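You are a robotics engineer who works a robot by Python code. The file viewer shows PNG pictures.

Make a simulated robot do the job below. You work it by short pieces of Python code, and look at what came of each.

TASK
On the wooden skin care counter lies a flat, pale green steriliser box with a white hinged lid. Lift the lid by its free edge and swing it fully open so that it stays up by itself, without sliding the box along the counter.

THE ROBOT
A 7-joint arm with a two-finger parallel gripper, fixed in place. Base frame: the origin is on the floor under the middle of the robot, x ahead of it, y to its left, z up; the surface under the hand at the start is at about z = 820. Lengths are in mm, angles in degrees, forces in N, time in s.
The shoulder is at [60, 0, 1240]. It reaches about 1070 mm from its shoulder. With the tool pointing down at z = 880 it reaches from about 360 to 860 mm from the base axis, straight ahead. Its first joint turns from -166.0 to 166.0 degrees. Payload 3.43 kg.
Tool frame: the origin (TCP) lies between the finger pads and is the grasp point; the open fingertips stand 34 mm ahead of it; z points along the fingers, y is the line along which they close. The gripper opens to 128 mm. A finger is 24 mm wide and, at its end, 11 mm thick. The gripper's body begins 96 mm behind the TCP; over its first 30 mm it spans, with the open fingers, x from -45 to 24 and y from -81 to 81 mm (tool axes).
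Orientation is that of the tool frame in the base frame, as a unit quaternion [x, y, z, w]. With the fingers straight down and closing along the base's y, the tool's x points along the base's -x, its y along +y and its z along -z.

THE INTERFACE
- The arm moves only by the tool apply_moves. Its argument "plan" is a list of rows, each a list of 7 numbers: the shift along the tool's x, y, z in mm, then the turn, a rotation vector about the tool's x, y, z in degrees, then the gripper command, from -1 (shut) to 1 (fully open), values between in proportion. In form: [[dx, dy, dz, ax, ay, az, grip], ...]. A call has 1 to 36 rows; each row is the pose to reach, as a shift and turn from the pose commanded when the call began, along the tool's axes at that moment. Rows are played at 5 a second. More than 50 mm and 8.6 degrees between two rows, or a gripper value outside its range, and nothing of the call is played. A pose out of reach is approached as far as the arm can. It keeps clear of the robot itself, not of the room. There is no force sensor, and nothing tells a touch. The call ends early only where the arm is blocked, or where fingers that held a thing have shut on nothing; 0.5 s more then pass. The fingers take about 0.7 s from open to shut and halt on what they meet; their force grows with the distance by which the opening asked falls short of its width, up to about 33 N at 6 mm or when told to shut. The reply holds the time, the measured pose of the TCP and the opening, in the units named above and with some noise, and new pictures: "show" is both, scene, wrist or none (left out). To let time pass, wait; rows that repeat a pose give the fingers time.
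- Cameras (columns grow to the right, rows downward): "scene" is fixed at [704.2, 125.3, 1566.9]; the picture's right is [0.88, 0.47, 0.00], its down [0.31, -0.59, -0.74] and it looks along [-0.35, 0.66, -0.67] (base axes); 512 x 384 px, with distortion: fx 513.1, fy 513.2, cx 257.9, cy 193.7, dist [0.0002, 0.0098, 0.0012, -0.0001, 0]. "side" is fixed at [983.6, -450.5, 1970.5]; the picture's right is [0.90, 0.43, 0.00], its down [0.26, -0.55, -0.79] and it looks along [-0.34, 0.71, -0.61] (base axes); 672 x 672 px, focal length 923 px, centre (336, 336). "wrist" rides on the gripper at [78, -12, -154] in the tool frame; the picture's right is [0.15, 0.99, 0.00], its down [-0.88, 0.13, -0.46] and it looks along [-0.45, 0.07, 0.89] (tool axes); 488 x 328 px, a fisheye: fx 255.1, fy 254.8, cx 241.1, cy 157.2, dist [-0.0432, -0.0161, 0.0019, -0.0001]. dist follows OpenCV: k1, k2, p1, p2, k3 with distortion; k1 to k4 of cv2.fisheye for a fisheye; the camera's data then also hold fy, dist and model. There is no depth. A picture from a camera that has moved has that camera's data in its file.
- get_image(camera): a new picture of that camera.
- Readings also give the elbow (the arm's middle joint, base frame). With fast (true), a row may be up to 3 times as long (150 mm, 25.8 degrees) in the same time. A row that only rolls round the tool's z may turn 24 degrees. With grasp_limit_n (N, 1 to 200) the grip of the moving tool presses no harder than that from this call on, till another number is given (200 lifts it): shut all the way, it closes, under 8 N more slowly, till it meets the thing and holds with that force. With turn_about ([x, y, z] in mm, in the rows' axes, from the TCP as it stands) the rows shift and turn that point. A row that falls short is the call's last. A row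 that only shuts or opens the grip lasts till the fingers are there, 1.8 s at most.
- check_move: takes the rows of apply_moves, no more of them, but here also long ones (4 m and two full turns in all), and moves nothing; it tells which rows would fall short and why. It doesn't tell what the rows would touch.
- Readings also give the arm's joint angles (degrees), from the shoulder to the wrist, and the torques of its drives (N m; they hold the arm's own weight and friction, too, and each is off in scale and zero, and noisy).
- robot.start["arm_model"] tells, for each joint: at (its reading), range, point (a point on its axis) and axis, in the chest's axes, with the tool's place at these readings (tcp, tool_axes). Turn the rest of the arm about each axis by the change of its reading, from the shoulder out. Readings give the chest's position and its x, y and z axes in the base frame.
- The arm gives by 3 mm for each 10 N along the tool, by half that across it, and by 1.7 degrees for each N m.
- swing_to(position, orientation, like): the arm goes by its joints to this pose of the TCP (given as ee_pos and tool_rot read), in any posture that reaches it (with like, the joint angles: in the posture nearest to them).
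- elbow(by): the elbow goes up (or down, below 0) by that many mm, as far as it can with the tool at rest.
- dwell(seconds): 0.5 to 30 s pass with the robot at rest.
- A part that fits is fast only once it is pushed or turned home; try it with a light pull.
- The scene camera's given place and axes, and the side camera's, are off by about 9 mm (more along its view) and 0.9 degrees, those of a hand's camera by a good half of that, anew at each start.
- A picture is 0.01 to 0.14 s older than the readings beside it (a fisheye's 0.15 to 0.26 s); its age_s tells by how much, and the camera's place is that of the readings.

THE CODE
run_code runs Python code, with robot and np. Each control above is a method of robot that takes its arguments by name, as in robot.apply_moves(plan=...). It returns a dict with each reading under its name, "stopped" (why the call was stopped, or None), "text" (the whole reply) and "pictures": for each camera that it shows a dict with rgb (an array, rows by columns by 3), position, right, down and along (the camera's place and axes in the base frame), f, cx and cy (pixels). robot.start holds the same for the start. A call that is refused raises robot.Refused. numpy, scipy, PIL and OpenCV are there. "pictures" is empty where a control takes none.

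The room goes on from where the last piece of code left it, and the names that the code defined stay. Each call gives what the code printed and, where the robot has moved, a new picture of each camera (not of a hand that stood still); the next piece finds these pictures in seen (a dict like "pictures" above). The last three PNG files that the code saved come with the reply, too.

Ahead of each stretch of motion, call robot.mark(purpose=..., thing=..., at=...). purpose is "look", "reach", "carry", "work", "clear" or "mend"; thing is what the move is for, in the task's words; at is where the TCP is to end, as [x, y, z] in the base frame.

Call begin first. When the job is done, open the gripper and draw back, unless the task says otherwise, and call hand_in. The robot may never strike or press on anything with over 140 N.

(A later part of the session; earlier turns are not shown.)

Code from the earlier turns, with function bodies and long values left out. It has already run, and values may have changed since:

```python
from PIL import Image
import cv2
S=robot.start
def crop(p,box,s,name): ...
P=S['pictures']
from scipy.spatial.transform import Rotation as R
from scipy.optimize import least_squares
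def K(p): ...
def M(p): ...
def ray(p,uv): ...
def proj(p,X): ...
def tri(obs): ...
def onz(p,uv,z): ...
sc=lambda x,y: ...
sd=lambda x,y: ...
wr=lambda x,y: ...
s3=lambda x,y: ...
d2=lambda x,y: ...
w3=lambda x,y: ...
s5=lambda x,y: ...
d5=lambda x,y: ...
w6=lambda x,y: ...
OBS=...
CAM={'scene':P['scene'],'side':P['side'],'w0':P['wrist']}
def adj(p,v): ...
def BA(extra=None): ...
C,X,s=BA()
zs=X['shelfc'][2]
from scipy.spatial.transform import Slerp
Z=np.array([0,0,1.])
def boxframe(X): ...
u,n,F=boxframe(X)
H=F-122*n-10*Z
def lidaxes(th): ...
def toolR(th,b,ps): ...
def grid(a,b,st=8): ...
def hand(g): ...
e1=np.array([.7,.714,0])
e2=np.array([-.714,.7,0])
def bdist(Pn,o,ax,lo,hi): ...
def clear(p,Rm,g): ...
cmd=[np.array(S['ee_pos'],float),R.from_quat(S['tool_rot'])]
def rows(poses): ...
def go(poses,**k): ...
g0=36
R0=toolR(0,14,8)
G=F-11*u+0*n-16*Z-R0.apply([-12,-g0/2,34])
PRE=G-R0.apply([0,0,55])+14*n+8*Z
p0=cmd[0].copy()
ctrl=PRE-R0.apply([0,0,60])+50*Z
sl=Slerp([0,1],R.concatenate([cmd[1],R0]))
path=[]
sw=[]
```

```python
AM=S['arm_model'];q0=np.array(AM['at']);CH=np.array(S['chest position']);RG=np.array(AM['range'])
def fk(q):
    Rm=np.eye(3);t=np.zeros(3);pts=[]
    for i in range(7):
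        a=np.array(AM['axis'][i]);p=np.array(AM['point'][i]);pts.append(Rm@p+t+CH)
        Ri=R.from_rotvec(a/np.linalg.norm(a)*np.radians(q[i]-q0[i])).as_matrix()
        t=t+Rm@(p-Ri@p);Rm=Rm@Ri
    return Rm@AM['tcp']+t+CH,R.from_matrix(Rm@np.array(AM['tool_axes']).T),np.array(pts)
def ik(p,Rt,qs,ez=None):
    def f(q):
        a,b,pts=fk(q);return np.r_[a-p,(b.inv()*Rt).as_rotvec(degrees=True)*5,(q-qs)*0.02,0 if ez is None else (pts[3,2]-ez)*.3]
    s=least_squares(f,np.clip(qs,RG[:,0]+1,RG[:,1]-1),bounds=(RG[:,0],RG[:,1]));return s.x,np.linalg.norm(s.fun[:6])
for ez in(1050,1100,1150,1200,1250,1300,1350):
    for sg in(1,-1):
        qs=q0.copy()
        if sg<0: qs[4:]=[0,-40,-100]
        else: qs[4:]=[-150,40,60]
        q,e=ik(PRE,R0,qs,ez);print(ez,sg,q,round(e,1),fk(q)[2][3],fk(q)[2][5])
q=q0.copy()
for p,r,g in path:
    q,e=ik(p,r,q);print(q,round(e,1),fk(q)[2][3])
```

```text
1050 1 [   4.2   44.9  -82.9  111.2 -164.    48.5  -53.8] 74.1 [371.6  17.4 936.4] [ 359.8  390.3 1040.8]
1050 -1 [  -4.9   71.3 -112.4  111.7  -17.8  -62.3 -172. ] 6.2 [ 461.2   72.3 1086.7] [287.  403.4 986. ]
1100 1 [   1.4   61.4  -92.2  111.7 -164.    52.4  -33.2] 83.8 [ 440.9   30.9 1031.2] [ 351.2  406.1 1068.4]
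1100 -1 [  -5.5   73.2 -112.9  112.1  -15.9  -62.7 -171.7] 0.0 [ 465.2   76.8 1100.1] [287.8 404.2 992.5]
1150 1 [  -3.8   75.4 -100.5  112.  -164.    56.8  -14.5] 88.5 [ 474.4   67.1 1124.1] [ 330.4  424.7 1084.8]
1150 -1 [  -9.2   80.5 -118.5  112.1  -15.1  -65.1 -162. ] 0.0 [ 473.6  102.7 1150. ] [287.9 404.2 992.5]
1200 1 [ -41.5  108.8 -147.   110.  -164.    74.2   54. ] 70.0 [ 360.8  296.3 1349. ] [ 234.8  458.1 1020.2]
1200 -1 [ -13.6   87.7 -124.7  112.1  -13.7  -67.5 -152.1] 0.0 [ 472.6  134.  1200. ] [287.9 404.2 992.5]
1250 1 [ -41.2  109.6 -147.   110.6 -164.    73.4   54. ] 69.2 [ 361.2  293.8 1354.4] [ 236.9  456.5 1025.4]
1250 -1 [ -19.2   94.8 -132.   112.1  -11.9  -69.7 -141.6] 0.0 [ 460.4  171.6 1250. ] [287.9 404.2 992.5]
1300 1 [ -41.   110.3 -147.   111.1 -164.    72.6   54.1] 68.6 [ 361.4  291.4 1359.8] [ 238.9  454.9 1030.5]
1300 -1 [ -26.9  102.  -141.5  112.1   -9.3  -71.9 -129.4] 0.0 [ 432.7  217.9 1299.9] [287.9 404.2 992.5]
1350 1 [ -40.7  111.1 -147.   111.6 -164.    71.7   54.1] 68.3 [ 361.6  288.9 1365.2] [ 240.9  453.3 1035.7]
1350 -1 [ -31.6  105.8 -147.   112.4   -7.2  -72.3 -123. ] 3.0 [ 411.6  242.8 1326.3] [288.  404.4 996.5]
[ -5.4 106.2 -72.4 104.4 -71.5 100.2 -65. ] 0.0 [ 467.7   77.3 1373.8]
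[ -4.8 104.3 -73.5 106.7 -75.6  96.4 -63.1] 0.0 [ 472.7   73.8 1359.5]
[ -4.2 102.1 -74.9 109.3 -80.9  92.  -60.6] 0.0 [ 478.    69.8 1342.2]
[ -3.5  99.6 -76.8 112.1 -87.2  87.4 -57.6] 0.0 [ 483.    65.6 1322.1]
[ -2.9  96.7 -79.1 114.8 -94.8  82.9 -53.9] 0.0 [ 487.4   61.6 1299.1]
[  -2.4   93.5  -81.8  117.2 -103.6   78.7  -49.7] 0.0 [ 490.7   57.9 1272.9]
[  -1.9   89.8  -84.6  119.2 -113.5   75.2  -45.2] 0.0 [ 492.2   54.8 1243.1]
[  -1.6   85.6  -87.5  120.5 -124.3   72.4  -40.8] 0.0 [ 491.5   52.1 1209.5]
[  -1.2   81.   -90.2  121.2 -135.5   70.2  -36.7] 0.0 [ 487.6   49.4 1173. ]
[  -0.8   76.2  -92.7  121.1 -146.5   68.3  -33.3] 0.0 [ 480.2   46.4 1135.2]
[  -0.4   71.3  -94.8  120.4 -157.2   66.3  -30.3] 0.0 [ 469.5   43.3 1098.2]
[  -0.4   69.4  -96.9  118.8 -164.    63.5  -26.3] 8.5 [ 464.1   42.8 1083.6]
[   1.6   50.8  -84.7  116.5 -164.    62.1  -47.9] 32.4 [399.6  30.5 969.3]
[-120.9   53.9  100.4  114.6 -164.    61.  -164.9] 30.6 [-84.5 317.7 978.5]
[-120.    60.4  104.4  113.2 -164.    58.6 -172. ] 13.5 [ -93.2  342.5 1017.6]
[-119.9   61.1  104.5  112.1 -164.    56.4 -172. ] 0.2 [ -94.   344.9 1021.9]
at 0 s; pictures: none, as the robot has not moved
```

```python
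def clear(p,Rm,g):
    out={}
    for k,pts in hand(g).items():
        W=Rm.apply(pts)+p
        for nm,d in dict(heat=min(bdist(W,X['wBN'],(e1,e2,Z),(-125,0,-120),(0,172,3)),bdist(W,X['wBN'],(e1,e2,Z),(-165,-8,-120),(5,180,-65))),cab=bdist(W,X['cabB'],(e1,e2,Z),(-275,-330,-210),(0,0,0)),shelf=bdist(W,np.array([609,609,1255.]),(e1,e2,Z),(0,-500,0),(150,500,200)),box=min(bdist(W,F,(u,n,Z),(-107,-122,-80),(107,-3,-10)),bdist(W,F,(u,n,Z),(-120,-125,-80),(120,30,-48))),ctr=W[:,2].min()-820).items():
            if nm not in out or d<out[nm][0]: out[nm]=(round(d),k)
    return out
def toolW(th,b,ps):
    r,w=lidaxes(th);b,ps=np.radians([b,ps])
    z=np.cos(b)*(np.cos(ps)*u-np.sin(ps)*n)-np.sin(b)*Z;x=np.cross(w,z);x/=np.linalg.norm(x)
    return R.from_matrix(np.array([x,np.cross(z,x),z]).T)
def mk(b,ps,g0=44):
    R0=toolW(0,b,ps)
    G=F-23.5*u+2*n-13*Z-R0.apply([-12,-g0/2,34-16])
    PRE=G-R0.apply([0,0,55])+14*n
    p0=cmd[0].copy();ctrl=PRE-R0.apply([0,0,70])+30*Z+10*n
    sl=Slerp([0,1],R.concatenate([cmd[1],R0]));path=[]
    for t in np.linspace(0,1,13)[1:]:
        e=0.5*t+0.5*t*t*(3-2*t)
        path.append(((1-e)**2*p0+2*e*(1-e)*ctrl+e*e*PRE,sl(e),128+(g0-128)*min(1,t*1.5)))
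    sw=[]
    for th in range(0,116,10):
        r,w=lidaxes(th);Rt=toolW(min(th,100),np.interp(th,[0,100],[b,47]),np.interp(th,[0,100],[ps,8]));g=np.interp(th,[30,80],[g0,24])
        sw.append((H+122*r-np.interp(th,[10,30],[23.5,40])*u-Rt.apply([-12,-g/2,34-np.interp(th,[10,30],[16,32])]),Rt,g))
    return G,PRE,R0,path,sw
for b in(28,32,36,40):
    G,PRE,R0,path,sw=mk(b,6);print(b,robot.check_move(plan=rows(path+[(G,R0,44)]+sw))['text'])
G,PRE,R0,path,sw=mk(38,6)
q=q0.copy()
for a in path+sw:
    q,e=ik(a[0],a[1],q);print(a[0],clear(*a),q.round())
```

```text
28 would fall short: row 12, 13, 14, 15 (row 12: joint 5 at its end (1 is at the shoulder); short by 11.0 mm and 4.0 degrees; another posture of the arm reaches the last pose)
32 every row is in reach
36 every row is in reach
40 every row is in reach
[ 352.8  451.1 1214.8] {'heat': (270, 'fing'), 'cab': (214, 'fing'), 'shelf': (203, 'body'), 'box': (308, 'fing'), 'ctr': (357, 'fing')} [ -6. 106. -73. 103. -72. 100. -65.]
[ 358.5  471.1 1187.1] {'heat': (244, 'fing'), 'cab': (197, 'fing'), 'shelf': (190, 'body'), 'box': (281, 'fing'), 'ctr': (326, 'fing')} [ -6. 104. -75. 105. -77.  96. -63.]
[ 365.3  493.7 1155.6] {'heat': (215, 'fing'), 'cab': (187, 'fing'), 'shelf': (176, 'body'), 'box': (251, 'fing'), 'ctr': (290, 'fing')} [ -7. 101. -77. 106. -83.  91. -60.]
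[ 372.8  517.3 1122.4] {'heat': (186, 'fing'), 'cab': (189, 'fing'), 'shelf': (163, 'body'), 'box': (217, 'fing'), 'ctr': (253, 'fing')} [ -7.  98. -80. 107. -90.  86. -57.]
[ 380.7  540.6 1089.4] {'heat': (156, 'fing'), 'cab': (185, 'body'), 'shelf': (156, 'body'), 'box': (177, 'fing'), 'ctr': (218, 'fing')} [ -7.  95. -83. 108. -98.  81. -53.]
[ 388.8  562.4 1058.2] {'heat': (129, 'fing'), 'cab': (168, 'body'), 'shelf': (156, 'body'), 'box': (136, 'fing'), 'ctr': (186, 'fing')} [  -8.   92.  -86.  109. -107.   76.  -48.]
[ 396.8  581.8 1030.1] {'heat': (105, 'fing'), 'cab': (162, 'body'), 'shelf': (161, 'body'), 'box': (99, 'fing'), 'ctr': (158, 'fing')} [  -8.   88.  -88.  109. -116.   72.  -43.]
[ 404.4  598.3 1005.7] {'heat': (86, 'fing'), 'cab': (162, 'body'), 'shelf': (171, 'body'), 'box': (72, 'fing'), 'ctr': (135, 'fing')} [  -8.   84.  -90.  109. -125.   69.  -38.]
[411.3 611.7 985.6] {'heat': (74, 'fing'), 'cab': (163, 'body'), 'shelf': (183, 'body'), 'box': (52, 'fing'), 'ctr': (114, 'fing')} [  -8.   81.  -92.  109. -134.   67.  -34.]
[417.4 622.  969.7] {'heat': (66, 'fing'), 'cab': (161, 'body'), 'shelf': (195, 'body'), 'box': (38, 'fing'), 'ctr': (98, 'fing')} [  -8.   78.  -93.  108. -142.   66.  -30.]
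[422.4 629.5 958. ] {'heat': (62, 'fing'), 'cab': (158, 'body'), 'shelf': (206, 'body'), 'box': (29, 'fing'), 'ctr': (87, 'fing')} [  -8.   75.  -94.  108. -149.   65.  -27.]
[426.1 634.3 950.1] {'heat': (61, 'fing'), 'cab': (158, 'body'), 'shelf': (215, 'body'), 'box': (25, 'fing'), 'ctr': (79, 'fing')} [  -8.   72.  -94.  107. -154.   64.  -25.]
[461.7 666.2 919.2] {'heat': (44, 'cam'), 'cab': (147, 'wrist'), 'shelf': (209, 'body'), 'box': (2, 'fing'), 'ctr': (48, 'fing')} [ -11.   71.  -94.   97. -153.   57.  -28.]
[468.7 664.6 942. ] {'heat': (70, 'fing'), 'cab': (153, 'body'), 'shelf': (191, 'body'), 'box': (4, 'fing'), 'ctr': (70, 'fing')} [ -11.   70.  -89.   98. -150.   60.  -21.]
[478.6 658.7 958.1] {'heat': (77, 'body'), 'cab': (143, 'body'), 'shelf': (170, 'body'), 'box': (15, 'fing'), 'ctr': (86, 'fing')} [ -10.   68.  -85.   98. -149.   63.  -14.]
[491.1 650.8 972. ] {'heat': (88, 'fing'), 'cab': (131, 'body'), 'shelf': (155, 'body'), 'box': (30, 'fing'), 'ctr': (101, 'fing')} [ -10.   67.  -81.   98. -147.   65.   -8.]
[504.3 643.6 987.4] {'heat': (102, 'fing'), 'cab': (122, 'body'), 'shelf': (141, 'body'), 'box': (49, 'fing'), 'ctr': (120, 'fing')} [  -9.   66.  -77.   98. -145.   68.   -2.]
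[ 519.1  635.6 1000.5] {'heat': (122, 'fing'), 'cab': (104, 'body'), 'shelf': (130, 'body'), 'box': (65, 'fing'), 'ctr': (136, 'fing')} [  -9.   65.  -73.   97. -143.   70.    4.]
[ 535.5  627.3 1010.9] {'heat': (146, 'fing'), 'cab': (86, 'body'), 'shelf': (110, 'cam'), 'box': (78, 'fing'), 'ctr': (149, 'fing')} [  -9.   64.  -70.   96. -142.   72.    8.]
[ 553.   618.6 1018.3] {'heat': (170, 'fing'), 'cab': (71, 'body'), 'shelf': (93, 'cam'), 'box': (88, 'fing'), 'ctr': (159, 'fing')} [  -9.   64.  -68.   95. -140.   73.   13.]
[ 571.4  609.8 1022.5] {'heat': (192, 'fing'), 'cab': (56, 'body'), 'shelf': (79, 'cam'), 'box': (95, 'fing'), 'ctr': (166, 'fing')} [  -9.   64.  -65.   93. -139.   74.   16.]
[ 592.   600.1 1023.3] {'heat': (210, 'body'), 'cab': (41, 'body'), 'shelf': (68, 'cam'), 'box': (98, 'fing'), 'ctr': (169, 'fing')} [  -9.   63.  -63.   91. -138.   75.   20.]
[ 612.4  590.5 1020.4] {'heat': (224, 'body'), 'cab': (30, 'body'), 'shelf': (61, 'cam'), 'box': (97, 'fing'), 'ctr': (167, 'fing')} [  -8.   63.  -61.   89. -137.   75.   23.]
[ 631.4  582.5 1014.9] {'heat': (237, 'body'), 'cab': (24, 'body'), 'shelf': (59, 'cam'), 'box': (96, 'fing'), 'ctr': (162, 'fing')} [  -8.   63.  -60.   87. -136.   74.   21.]
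at 0 s; pictures: scene, wrist, side
```

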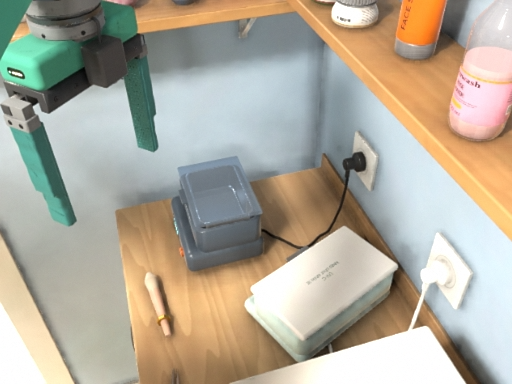

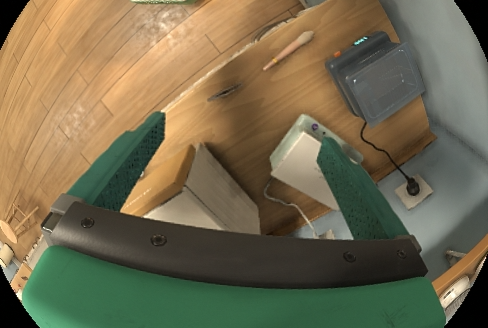

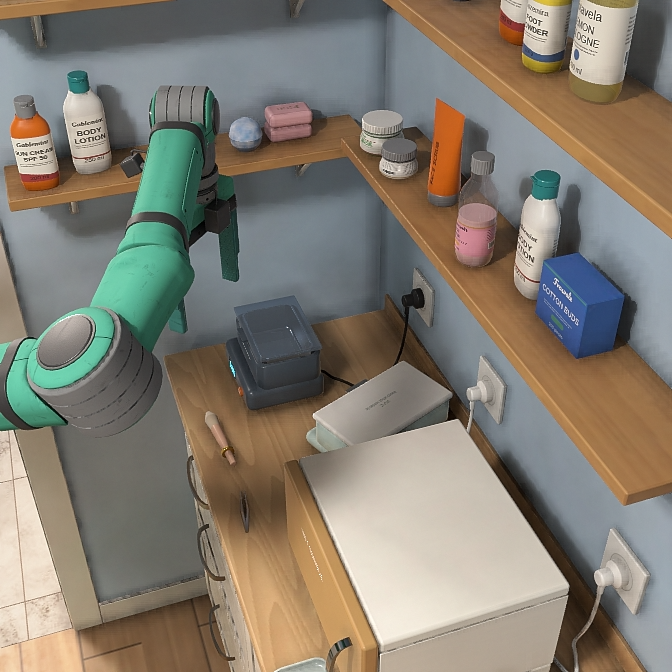

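```python
G,PRE,R0,path,sw=mk(36,6)
robot.mark(purpose='reach',thing="free edge of the steriliser's lid",at=[float(a) for a in G])
o1=go(path)
def snap(): 
    out={}
    for c in('scene','side','wrist'):
        out[c]=robot.get_image(camera=c)['pictures'][c]
    return out
P1=snap()
crop(P1['scene'],(200,180,420,384),5,'a.png')
crop(P1['side'],(270,330,470,480),5,'b.png')
crop(P1['wrist'],(0,0,488,328),3,'c.png')
```

```text
time: 2.9
ee_pos: [424.7, 631.3, 947.5]
tool_rot: [0.223, 0.863, 0.438, 0.114]
finger_gap: 44.2
joint angles: [-7.3, 72.9, -95.8, 108.6, -156.6, 63.1, -22.0]
joint torques: [-1.05, 25.12, 12.78, 5.08, -0.88, -0.38, -0.22]
elbow: [466.8, 92.3, 1109.5]
joints allow a turn about the tool's z of: [220.0, -210.0]
chest position: [59.2, -0.2, 1240.6]
chest axes: [[1.0, 0.0, 0.0], [0.0, 1.0, 0.0], [0.0, 0.0, 1.0]]
err [-0.4 -1.2 -1. ] [ 0.2 -0.3  0.1]
at 3 s; pictures: scene, wrist, side, a.png, b.png, c.png
```

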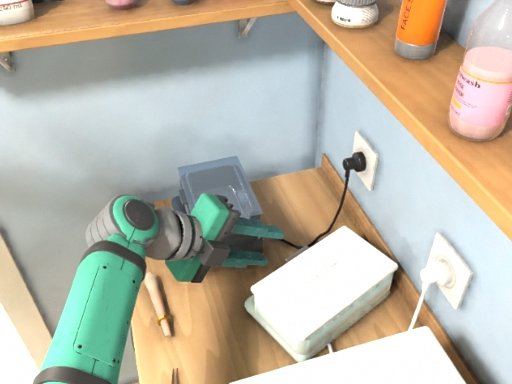

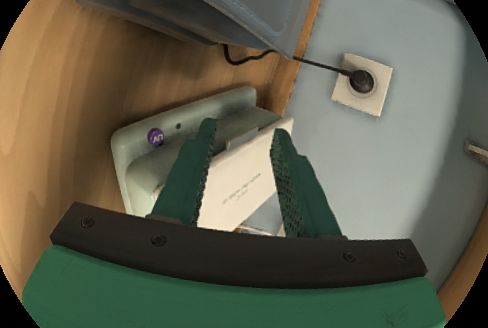

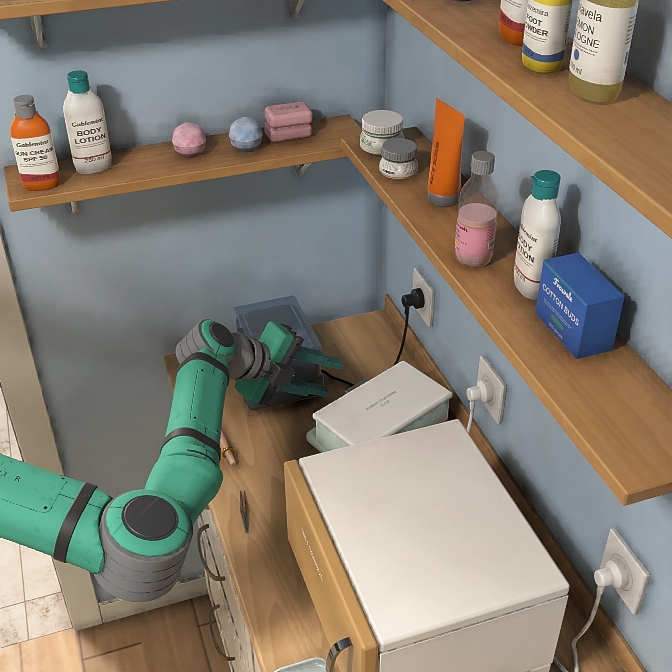

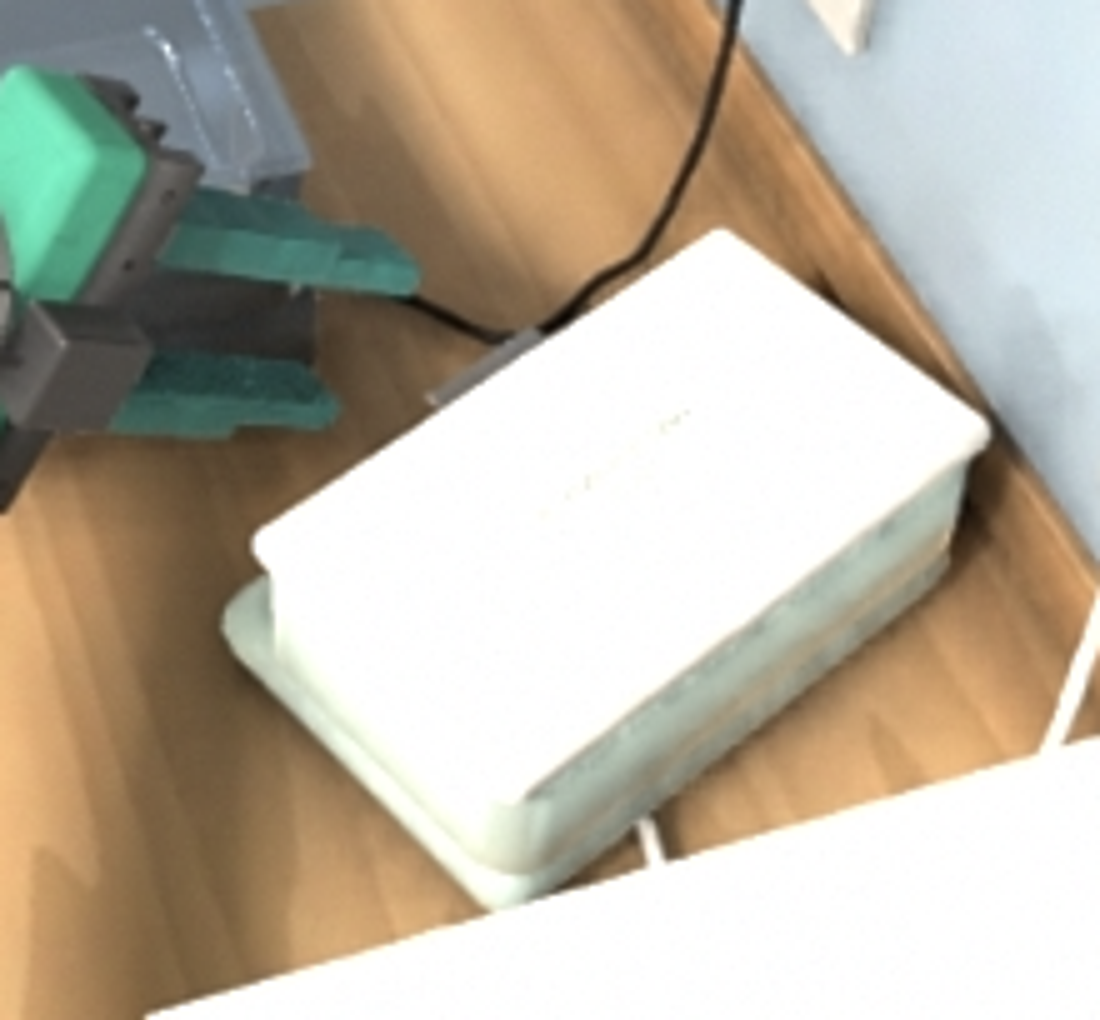

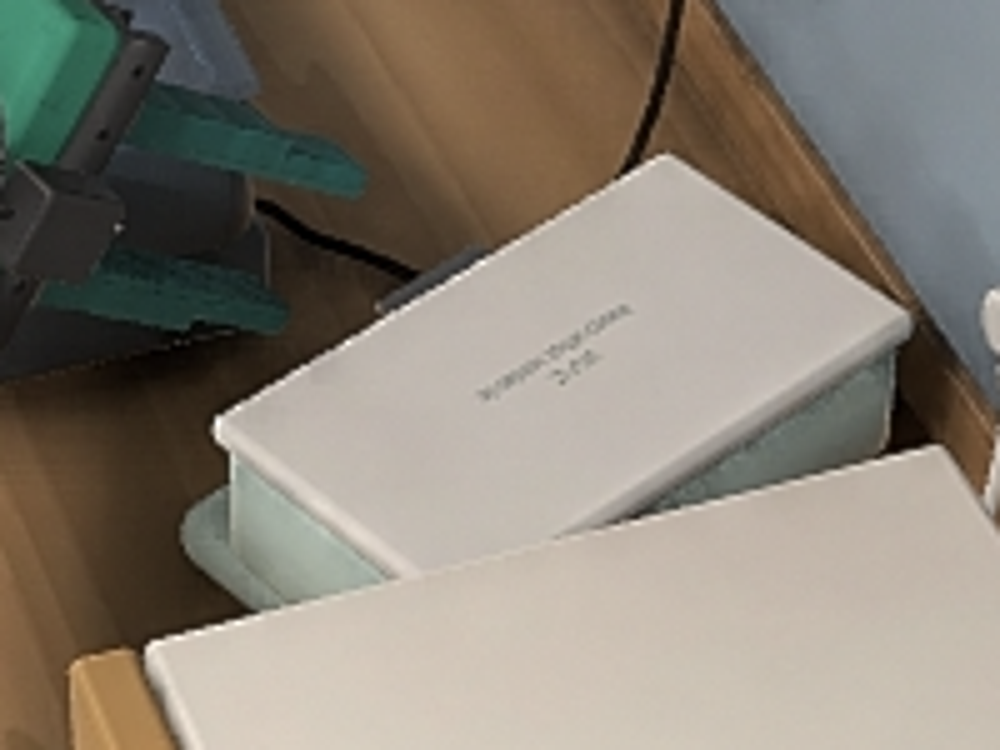

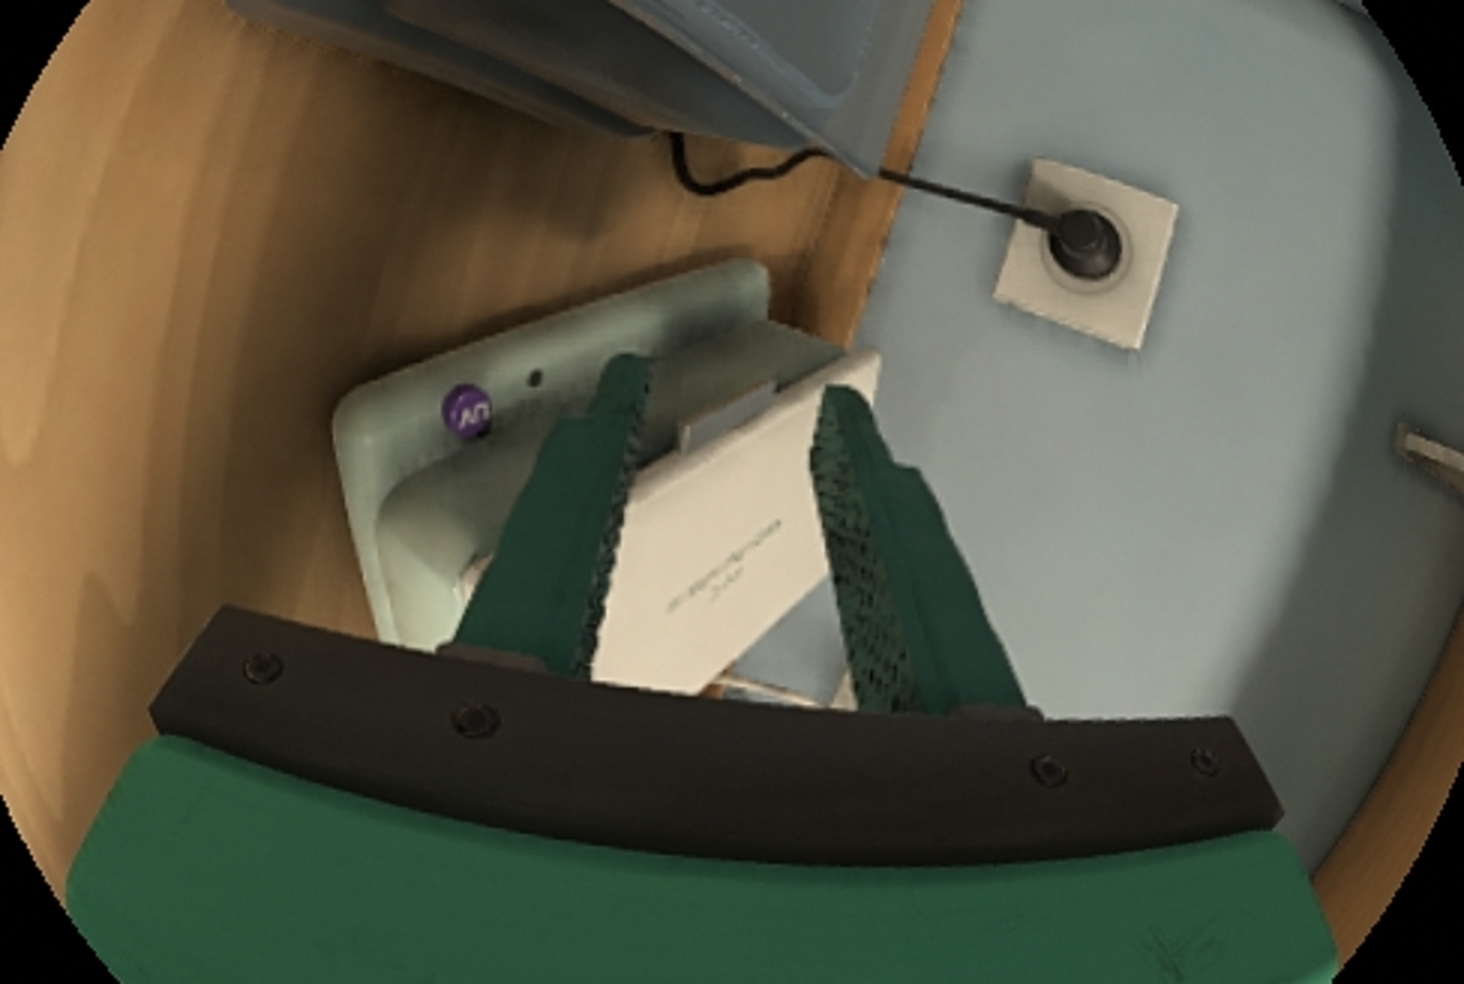

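```python
CAM['w1']=P1['wrist'];v3=lambda x,y:('w1',(x/3-.5,y/3-.5))
for k,uv in dict(so1=(1179,204),so2=(1139,349),so3=(993,297),wBN=(874,179),FR=(881,352),tab1=(686,424),tab2=(775,381)).items(): OBS[k].append(v3(*uv))
OBS['led']=[w6(504,259),v3(535,378)];OBS['btn']=[w6(450,220),v3(468,412)]
C,X,s=BA();print(s.cost,s.x[:18])
for k in X: print(k,X[k],[np.round(proj(C[c],X[k])[0]-uv,1) for c,uv in OBS[k]])
u,n,F=boxframe(X);print(u*100,F)
B=lambda p:(np.array(p)-F)@np.array([u,n,Z]).T
print('tab',B(X['tab1']),B(X['tab2']),'btn',B(X['btn']),B(X['led']))
from PIL import ImageDraw
def boxedges(lo,hi,T):
    c=np.array([[x,y,z] for x in(lo[0],hi[0]) for y in(lo[1],hi[1]) for z in(lo[2],hi[2])],float)
    return [T(np.linspace(c[i],c[j],8)) for i in range(8) for j in range(i) if bin(i^j).count('1')==1]
def overlay(p,which,box,sc_,name,segs):
    q=adj(p,s.x[{'scene':0,'side':6,'wrist':12}[which]:][:6])
    im=Image.fromarray(p['rgb']).crop(box); im=im.resize((im.width*sc_,im.height*sc_),Image.BICUBIC);d=ImageDraw.Draw(im)
    for col,ss in segs:
        for sg in ss: d.line([tuple(a) for a in (proj(q,sg)+.5-box[:2])*sc_],fill=col,width=1)
    im.save(name)
def fingers(o):
    Rt=R.from_quat(o['tool_rot']);g=o['finger_gap'];T=lambda a:Rt.apply(a)+o['ee_pos']
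    return boxedges((-12,g/2,0),(12,g/2+11,34),T)+boxedges((-12,-g/2-11,0),(12,-g/2,34),T)
TB=lambda a:F+a@np.array([u,n,Z])
segs=[('red',fingers(o1)),('blue',boxedges((-109.5,-122,-9),(109.5,0,0),TB))]
overlay(P1['wrist'],'wrist',(140,90,320,220),8,'a.png',segs)
overlay(P1['scene'],'scene',(220,200,360,310),9,'b.png',segs)
crop(P1['wrist'],(190,105,310,175),12,'c.png')
```

```text
21.925657850285738 [-4.6 -1.9  3.8 -0.6  0.3 -0.6 -2.8  1.3  0.3  0.   0.1 -0.2 -2.9  2.6
  0.6  0.2  0.   0.6]
cc [ 57.9 679.6 823.2] [array([0., 0.]), array([-0., -0.])]
splash [ 389.  1024.3  853.2] [array([0.3, 0.7]), array([-0.4, -0.1]), array([1. , 0.2])]
btip [335.5 477.3 833.3] [array([-0. , -0.1]), array([0.5, 0.2]), array([-0.1, -0.8])]
bring [312.5 497.7 831. ] [array([-0., -0.]), array([ 0.2, -0. ]), array([-0.1, -0.2])]
bhead [231.2 567.8 837.2] [array([ 0.2, -0.2]), array([-0.3,  0.1]), array([-0. ,  0.1])]
knob [264.1 627.7 850.6] [array([ 0.1, -0.2]), array([0.1, 0. ]), array([-0.2, -0.2])]
wBN [392.8 706.9 941.8] [array([-0.3, -1.2]), array([ 0.2, -0.5]), array([-0.6,  0.7]), array([-0.4, -0.1])]
wBF [273.2 830.  940.7] [array([ 0.3, -0.2]), array([-0.1, -0.1]), array([-0.3, -0.2])]
wFF [189.  743.4 943.3] [array([ 0.1, -0.2]), array([-0.1,  0.2]), array([-0.,  0.])]
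so1 [ 484.5  921.6 1009.5] [array([0.1, 0. ]), array([-0.6, -0.3]), array([0.4, 0.3]), array([-0.3,  0.2])]
so2 [ 543.1  865.5 1009.7] [array([-0. , -0.4]), array([-0. ,  0.2]), array([-0.4,  0.1]), array([-0.2, -0.2])]
so3 [542.9 863.  928.1] [array([-0., -0.]), array([0.3, 0.2]), array([-0.8, -0.5]), array([ 0.7, -0.1])]
cabB [ 706.2  534.7 1032.5] [array([-0.1, -0. ]), array([0.1, 0.1])]
cabF [ 529.1  362.1 1032.5] [array([-0.8,  0.3]), array([0.5, 1.1])]
tw1 [380.9 433.4 825.2] [array([0.2, 1.3]), array([-0. , -1.3]), array([ 0.1, -0.4])]
tw2 [427.5 364.5 824.7] [array([ 0.1, -0.1]), array([-0.2, -0. ])]
FL [440.2 576.3 905.6] [array([0.7, 0.1]), array([-0.1, -0.2]), array([ 0.1, -0.3])]
FR [524.4 775.9 905.6] [array([0. , 0.2]), array([0. , 0.1]), array([ 0.2, -0.1])]
BR [636.3 729.3 905.6] [array([-0.1, -0.2]), array([-0.1,  0.1])]
BL [551.8 529.7 905.6] [array([-0.6,  0.5]), array([0.3, 1.5])]
tab1 [462.7 659.1 902.1] [array([-0.4,  0.2]), array([-0.1,  0.4]), array([0.7, 0.1])]
tab2 [481.5 702.6 902.2] [array([-0.2, -0.2]), array([0.5, 0.2]), array([-0.3, -0.1])]
ftip [ 359.   499.1 1202.1] [array([ 0.3, -0.1]), array([-0.3,  0.1])]
shelfc [ 290.1 1012.3 1192.1] [array([-0.5, -0.1]), array([0.5, 0. ])]
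wplug [684.3 672.3 967.1] [array([-0.2,  0.2]), array([ 0.2, -0.2])]
led [454.4 645.3 848.4] [array([0.3, 0. ]), array([-0.1,  0.1])]
btn [441.2 616.7 853.3] [array([0.2, 0.1]), array([-0.1,  0. ])]
[38.9 92.1  0. ] [482.3 676.1 905.6]
tab [-23.3  11.4  -3.5] [24.1 11.  -3.4] btn [-70.7  14.6 -52.3] [-39.2  13.7 -57.3]
at 3 s; pictures: a.png, b.png, c.png
```

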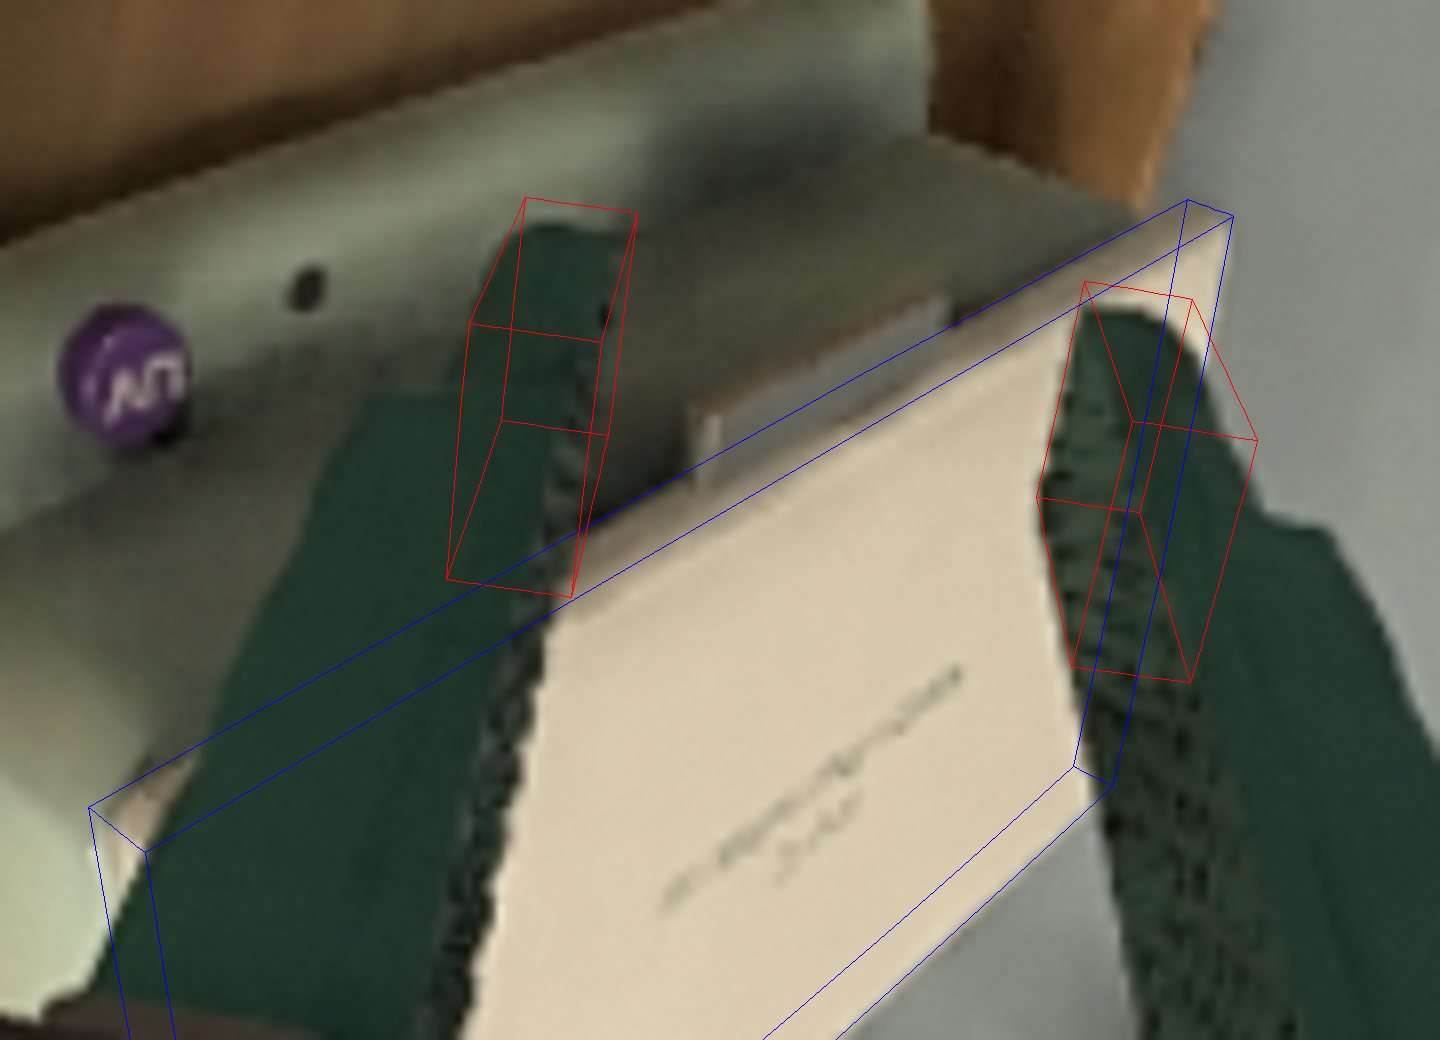

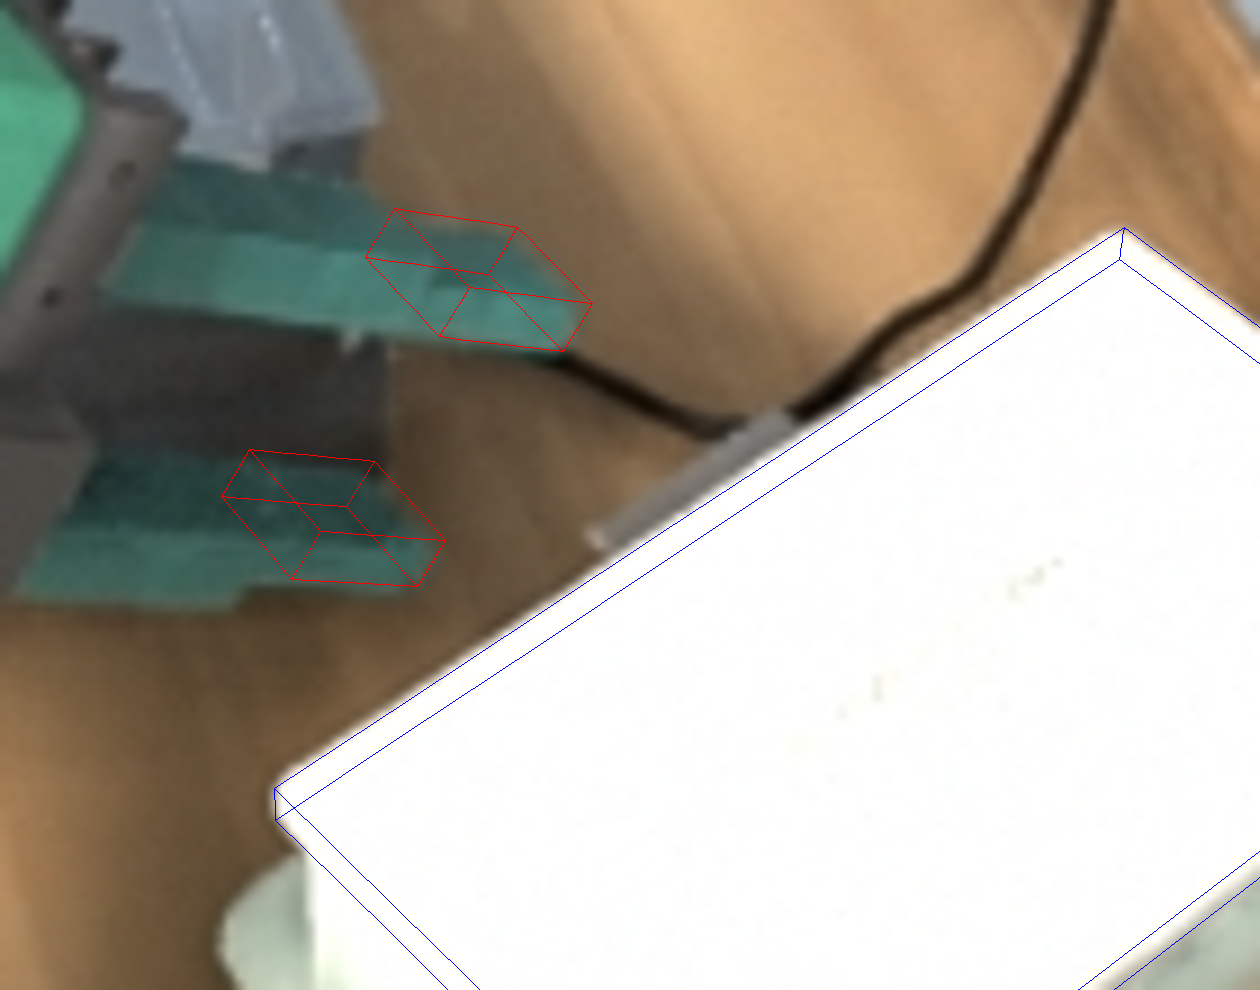

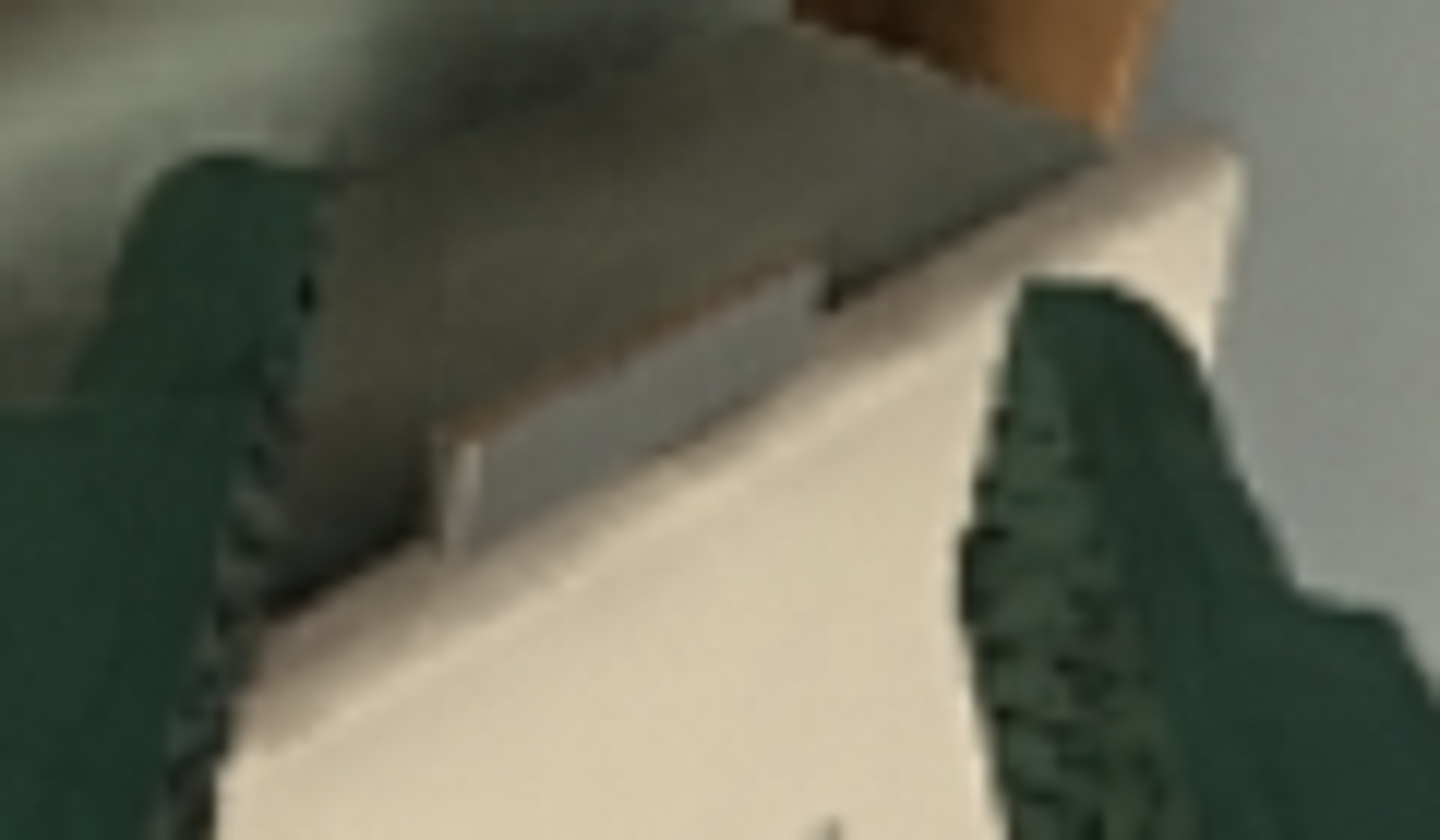

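```python
H=F-121*n-9*Z
G=F-23.5*u+3*n-12*Z-R0.apply([-12,-22,34-18])
p0=cmd[0].copy();ctrl=G-R0.apply([0,0,30]);print(B(p0),B(G))
pp=[((1-e)**2*p0+2*e*(1-e)*ctrl+e*e*G,R0,44) for e in(.15,.38,.62,.82,.94,1)]
for a in pp: print(B(a[0]+R0.apply([-12,-22,34])),clear(*a))
robot.mark(purpose='reach',thing="free edge of the steriliser's lid",at=[float(a) for a in G])
o2=go(pp);P2=snap()
segs=[('red',fingers(o2)),('blue',boxedges((-109.5,-122,-9),(109.5,0,0),TB)+boxedges((-23.5,0,-7),(23.5,11,-3.5),TB))]
overlay(P2['wrist'],'wrist',(160,100,320,220),8,'a.png',segs)
overlay(P2['scene'],'scene',(240,210,350,300),10,'b.png',[])
overlay(P2['wrist'],'wrist',(160,100,320,220),8,'c.png',[])
```

```text
[-62.5  35.7  42.9] [-22.3  14.9  15.2]
[-44.2  17.2   1.9] {'heat': (57, 'fing'), 'cab': (157, 'body'), 'shelf': (220, 'body'), 'box': (21, 'fing'), 'ctr': (75, 'fing')}
[-35.8  10.7  -3.6] {'heat': (61, 'fing'), 'cab': (154, 'wrist'), 'shelf': (218, 'body'), 'box': (14, 'fing'), 'ctr': (69, 'fing')}
[-26.2   5.7 -10.3] {'heat': (52, 'cam'), 'cab': (150, 'wrist'), 'shelf': (217, 'body'), 'box': (9, 'fing'), 'ctr': (62, 'fing')}
[-17.4   2.9 -16.5] {'heat': (42, 'cam'), 'cab': (148, 'wrist'), 'shelf': (216, 'body'), 'box': (6, 'fing'), 'ctr': (56, 'fing')}
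[-11.9   1.9 -20.5] {'heat': (36, 'cam'), 'cab': (148, 'wrist'), 'shelf': (216, 'body'), 'box': (5, 'fing'), 'ctr': (52, 'fing')}
[ -9.    1.5 -22.6] {'heat': (33, 'cam'), 'cab': (148, 'wrist'), 'shelf': (216, 'body'), 'box': (5, 'fing'), 'ctr': (50, 'fing')}
time: 4.5
ee_pos: [458.7, 660.7, 920.0]
tool_rot: [0.224, 0.863, 0.438, 0.112]
finger_gap: 44.7
joint angles: [-9.8, 71.8, -96.0, 99.0, -156.1, 56.1, -24.6]
joint torques: [0.25, 27.25, 13.54, 3.23, -1.13, 0.12, -0.29]
elbow: [460.7, 107.3, 1098.5]
joints allow a turn about the tool's z of: [230.0, -210.0]
chest position: [59.1, -0.1, 1240.6]
chest axes: [[1.0, 0.0, 0.0001], [0.0, 1.0, -0.0001], [-0.0001, 0.0001, 1.0]]
err [-1.1 -0.7 -0.8] [ 0.2 -0.1  0.3]
at 5 s; pictures: scene, wrist, side, a.png, b.png, c.png
```

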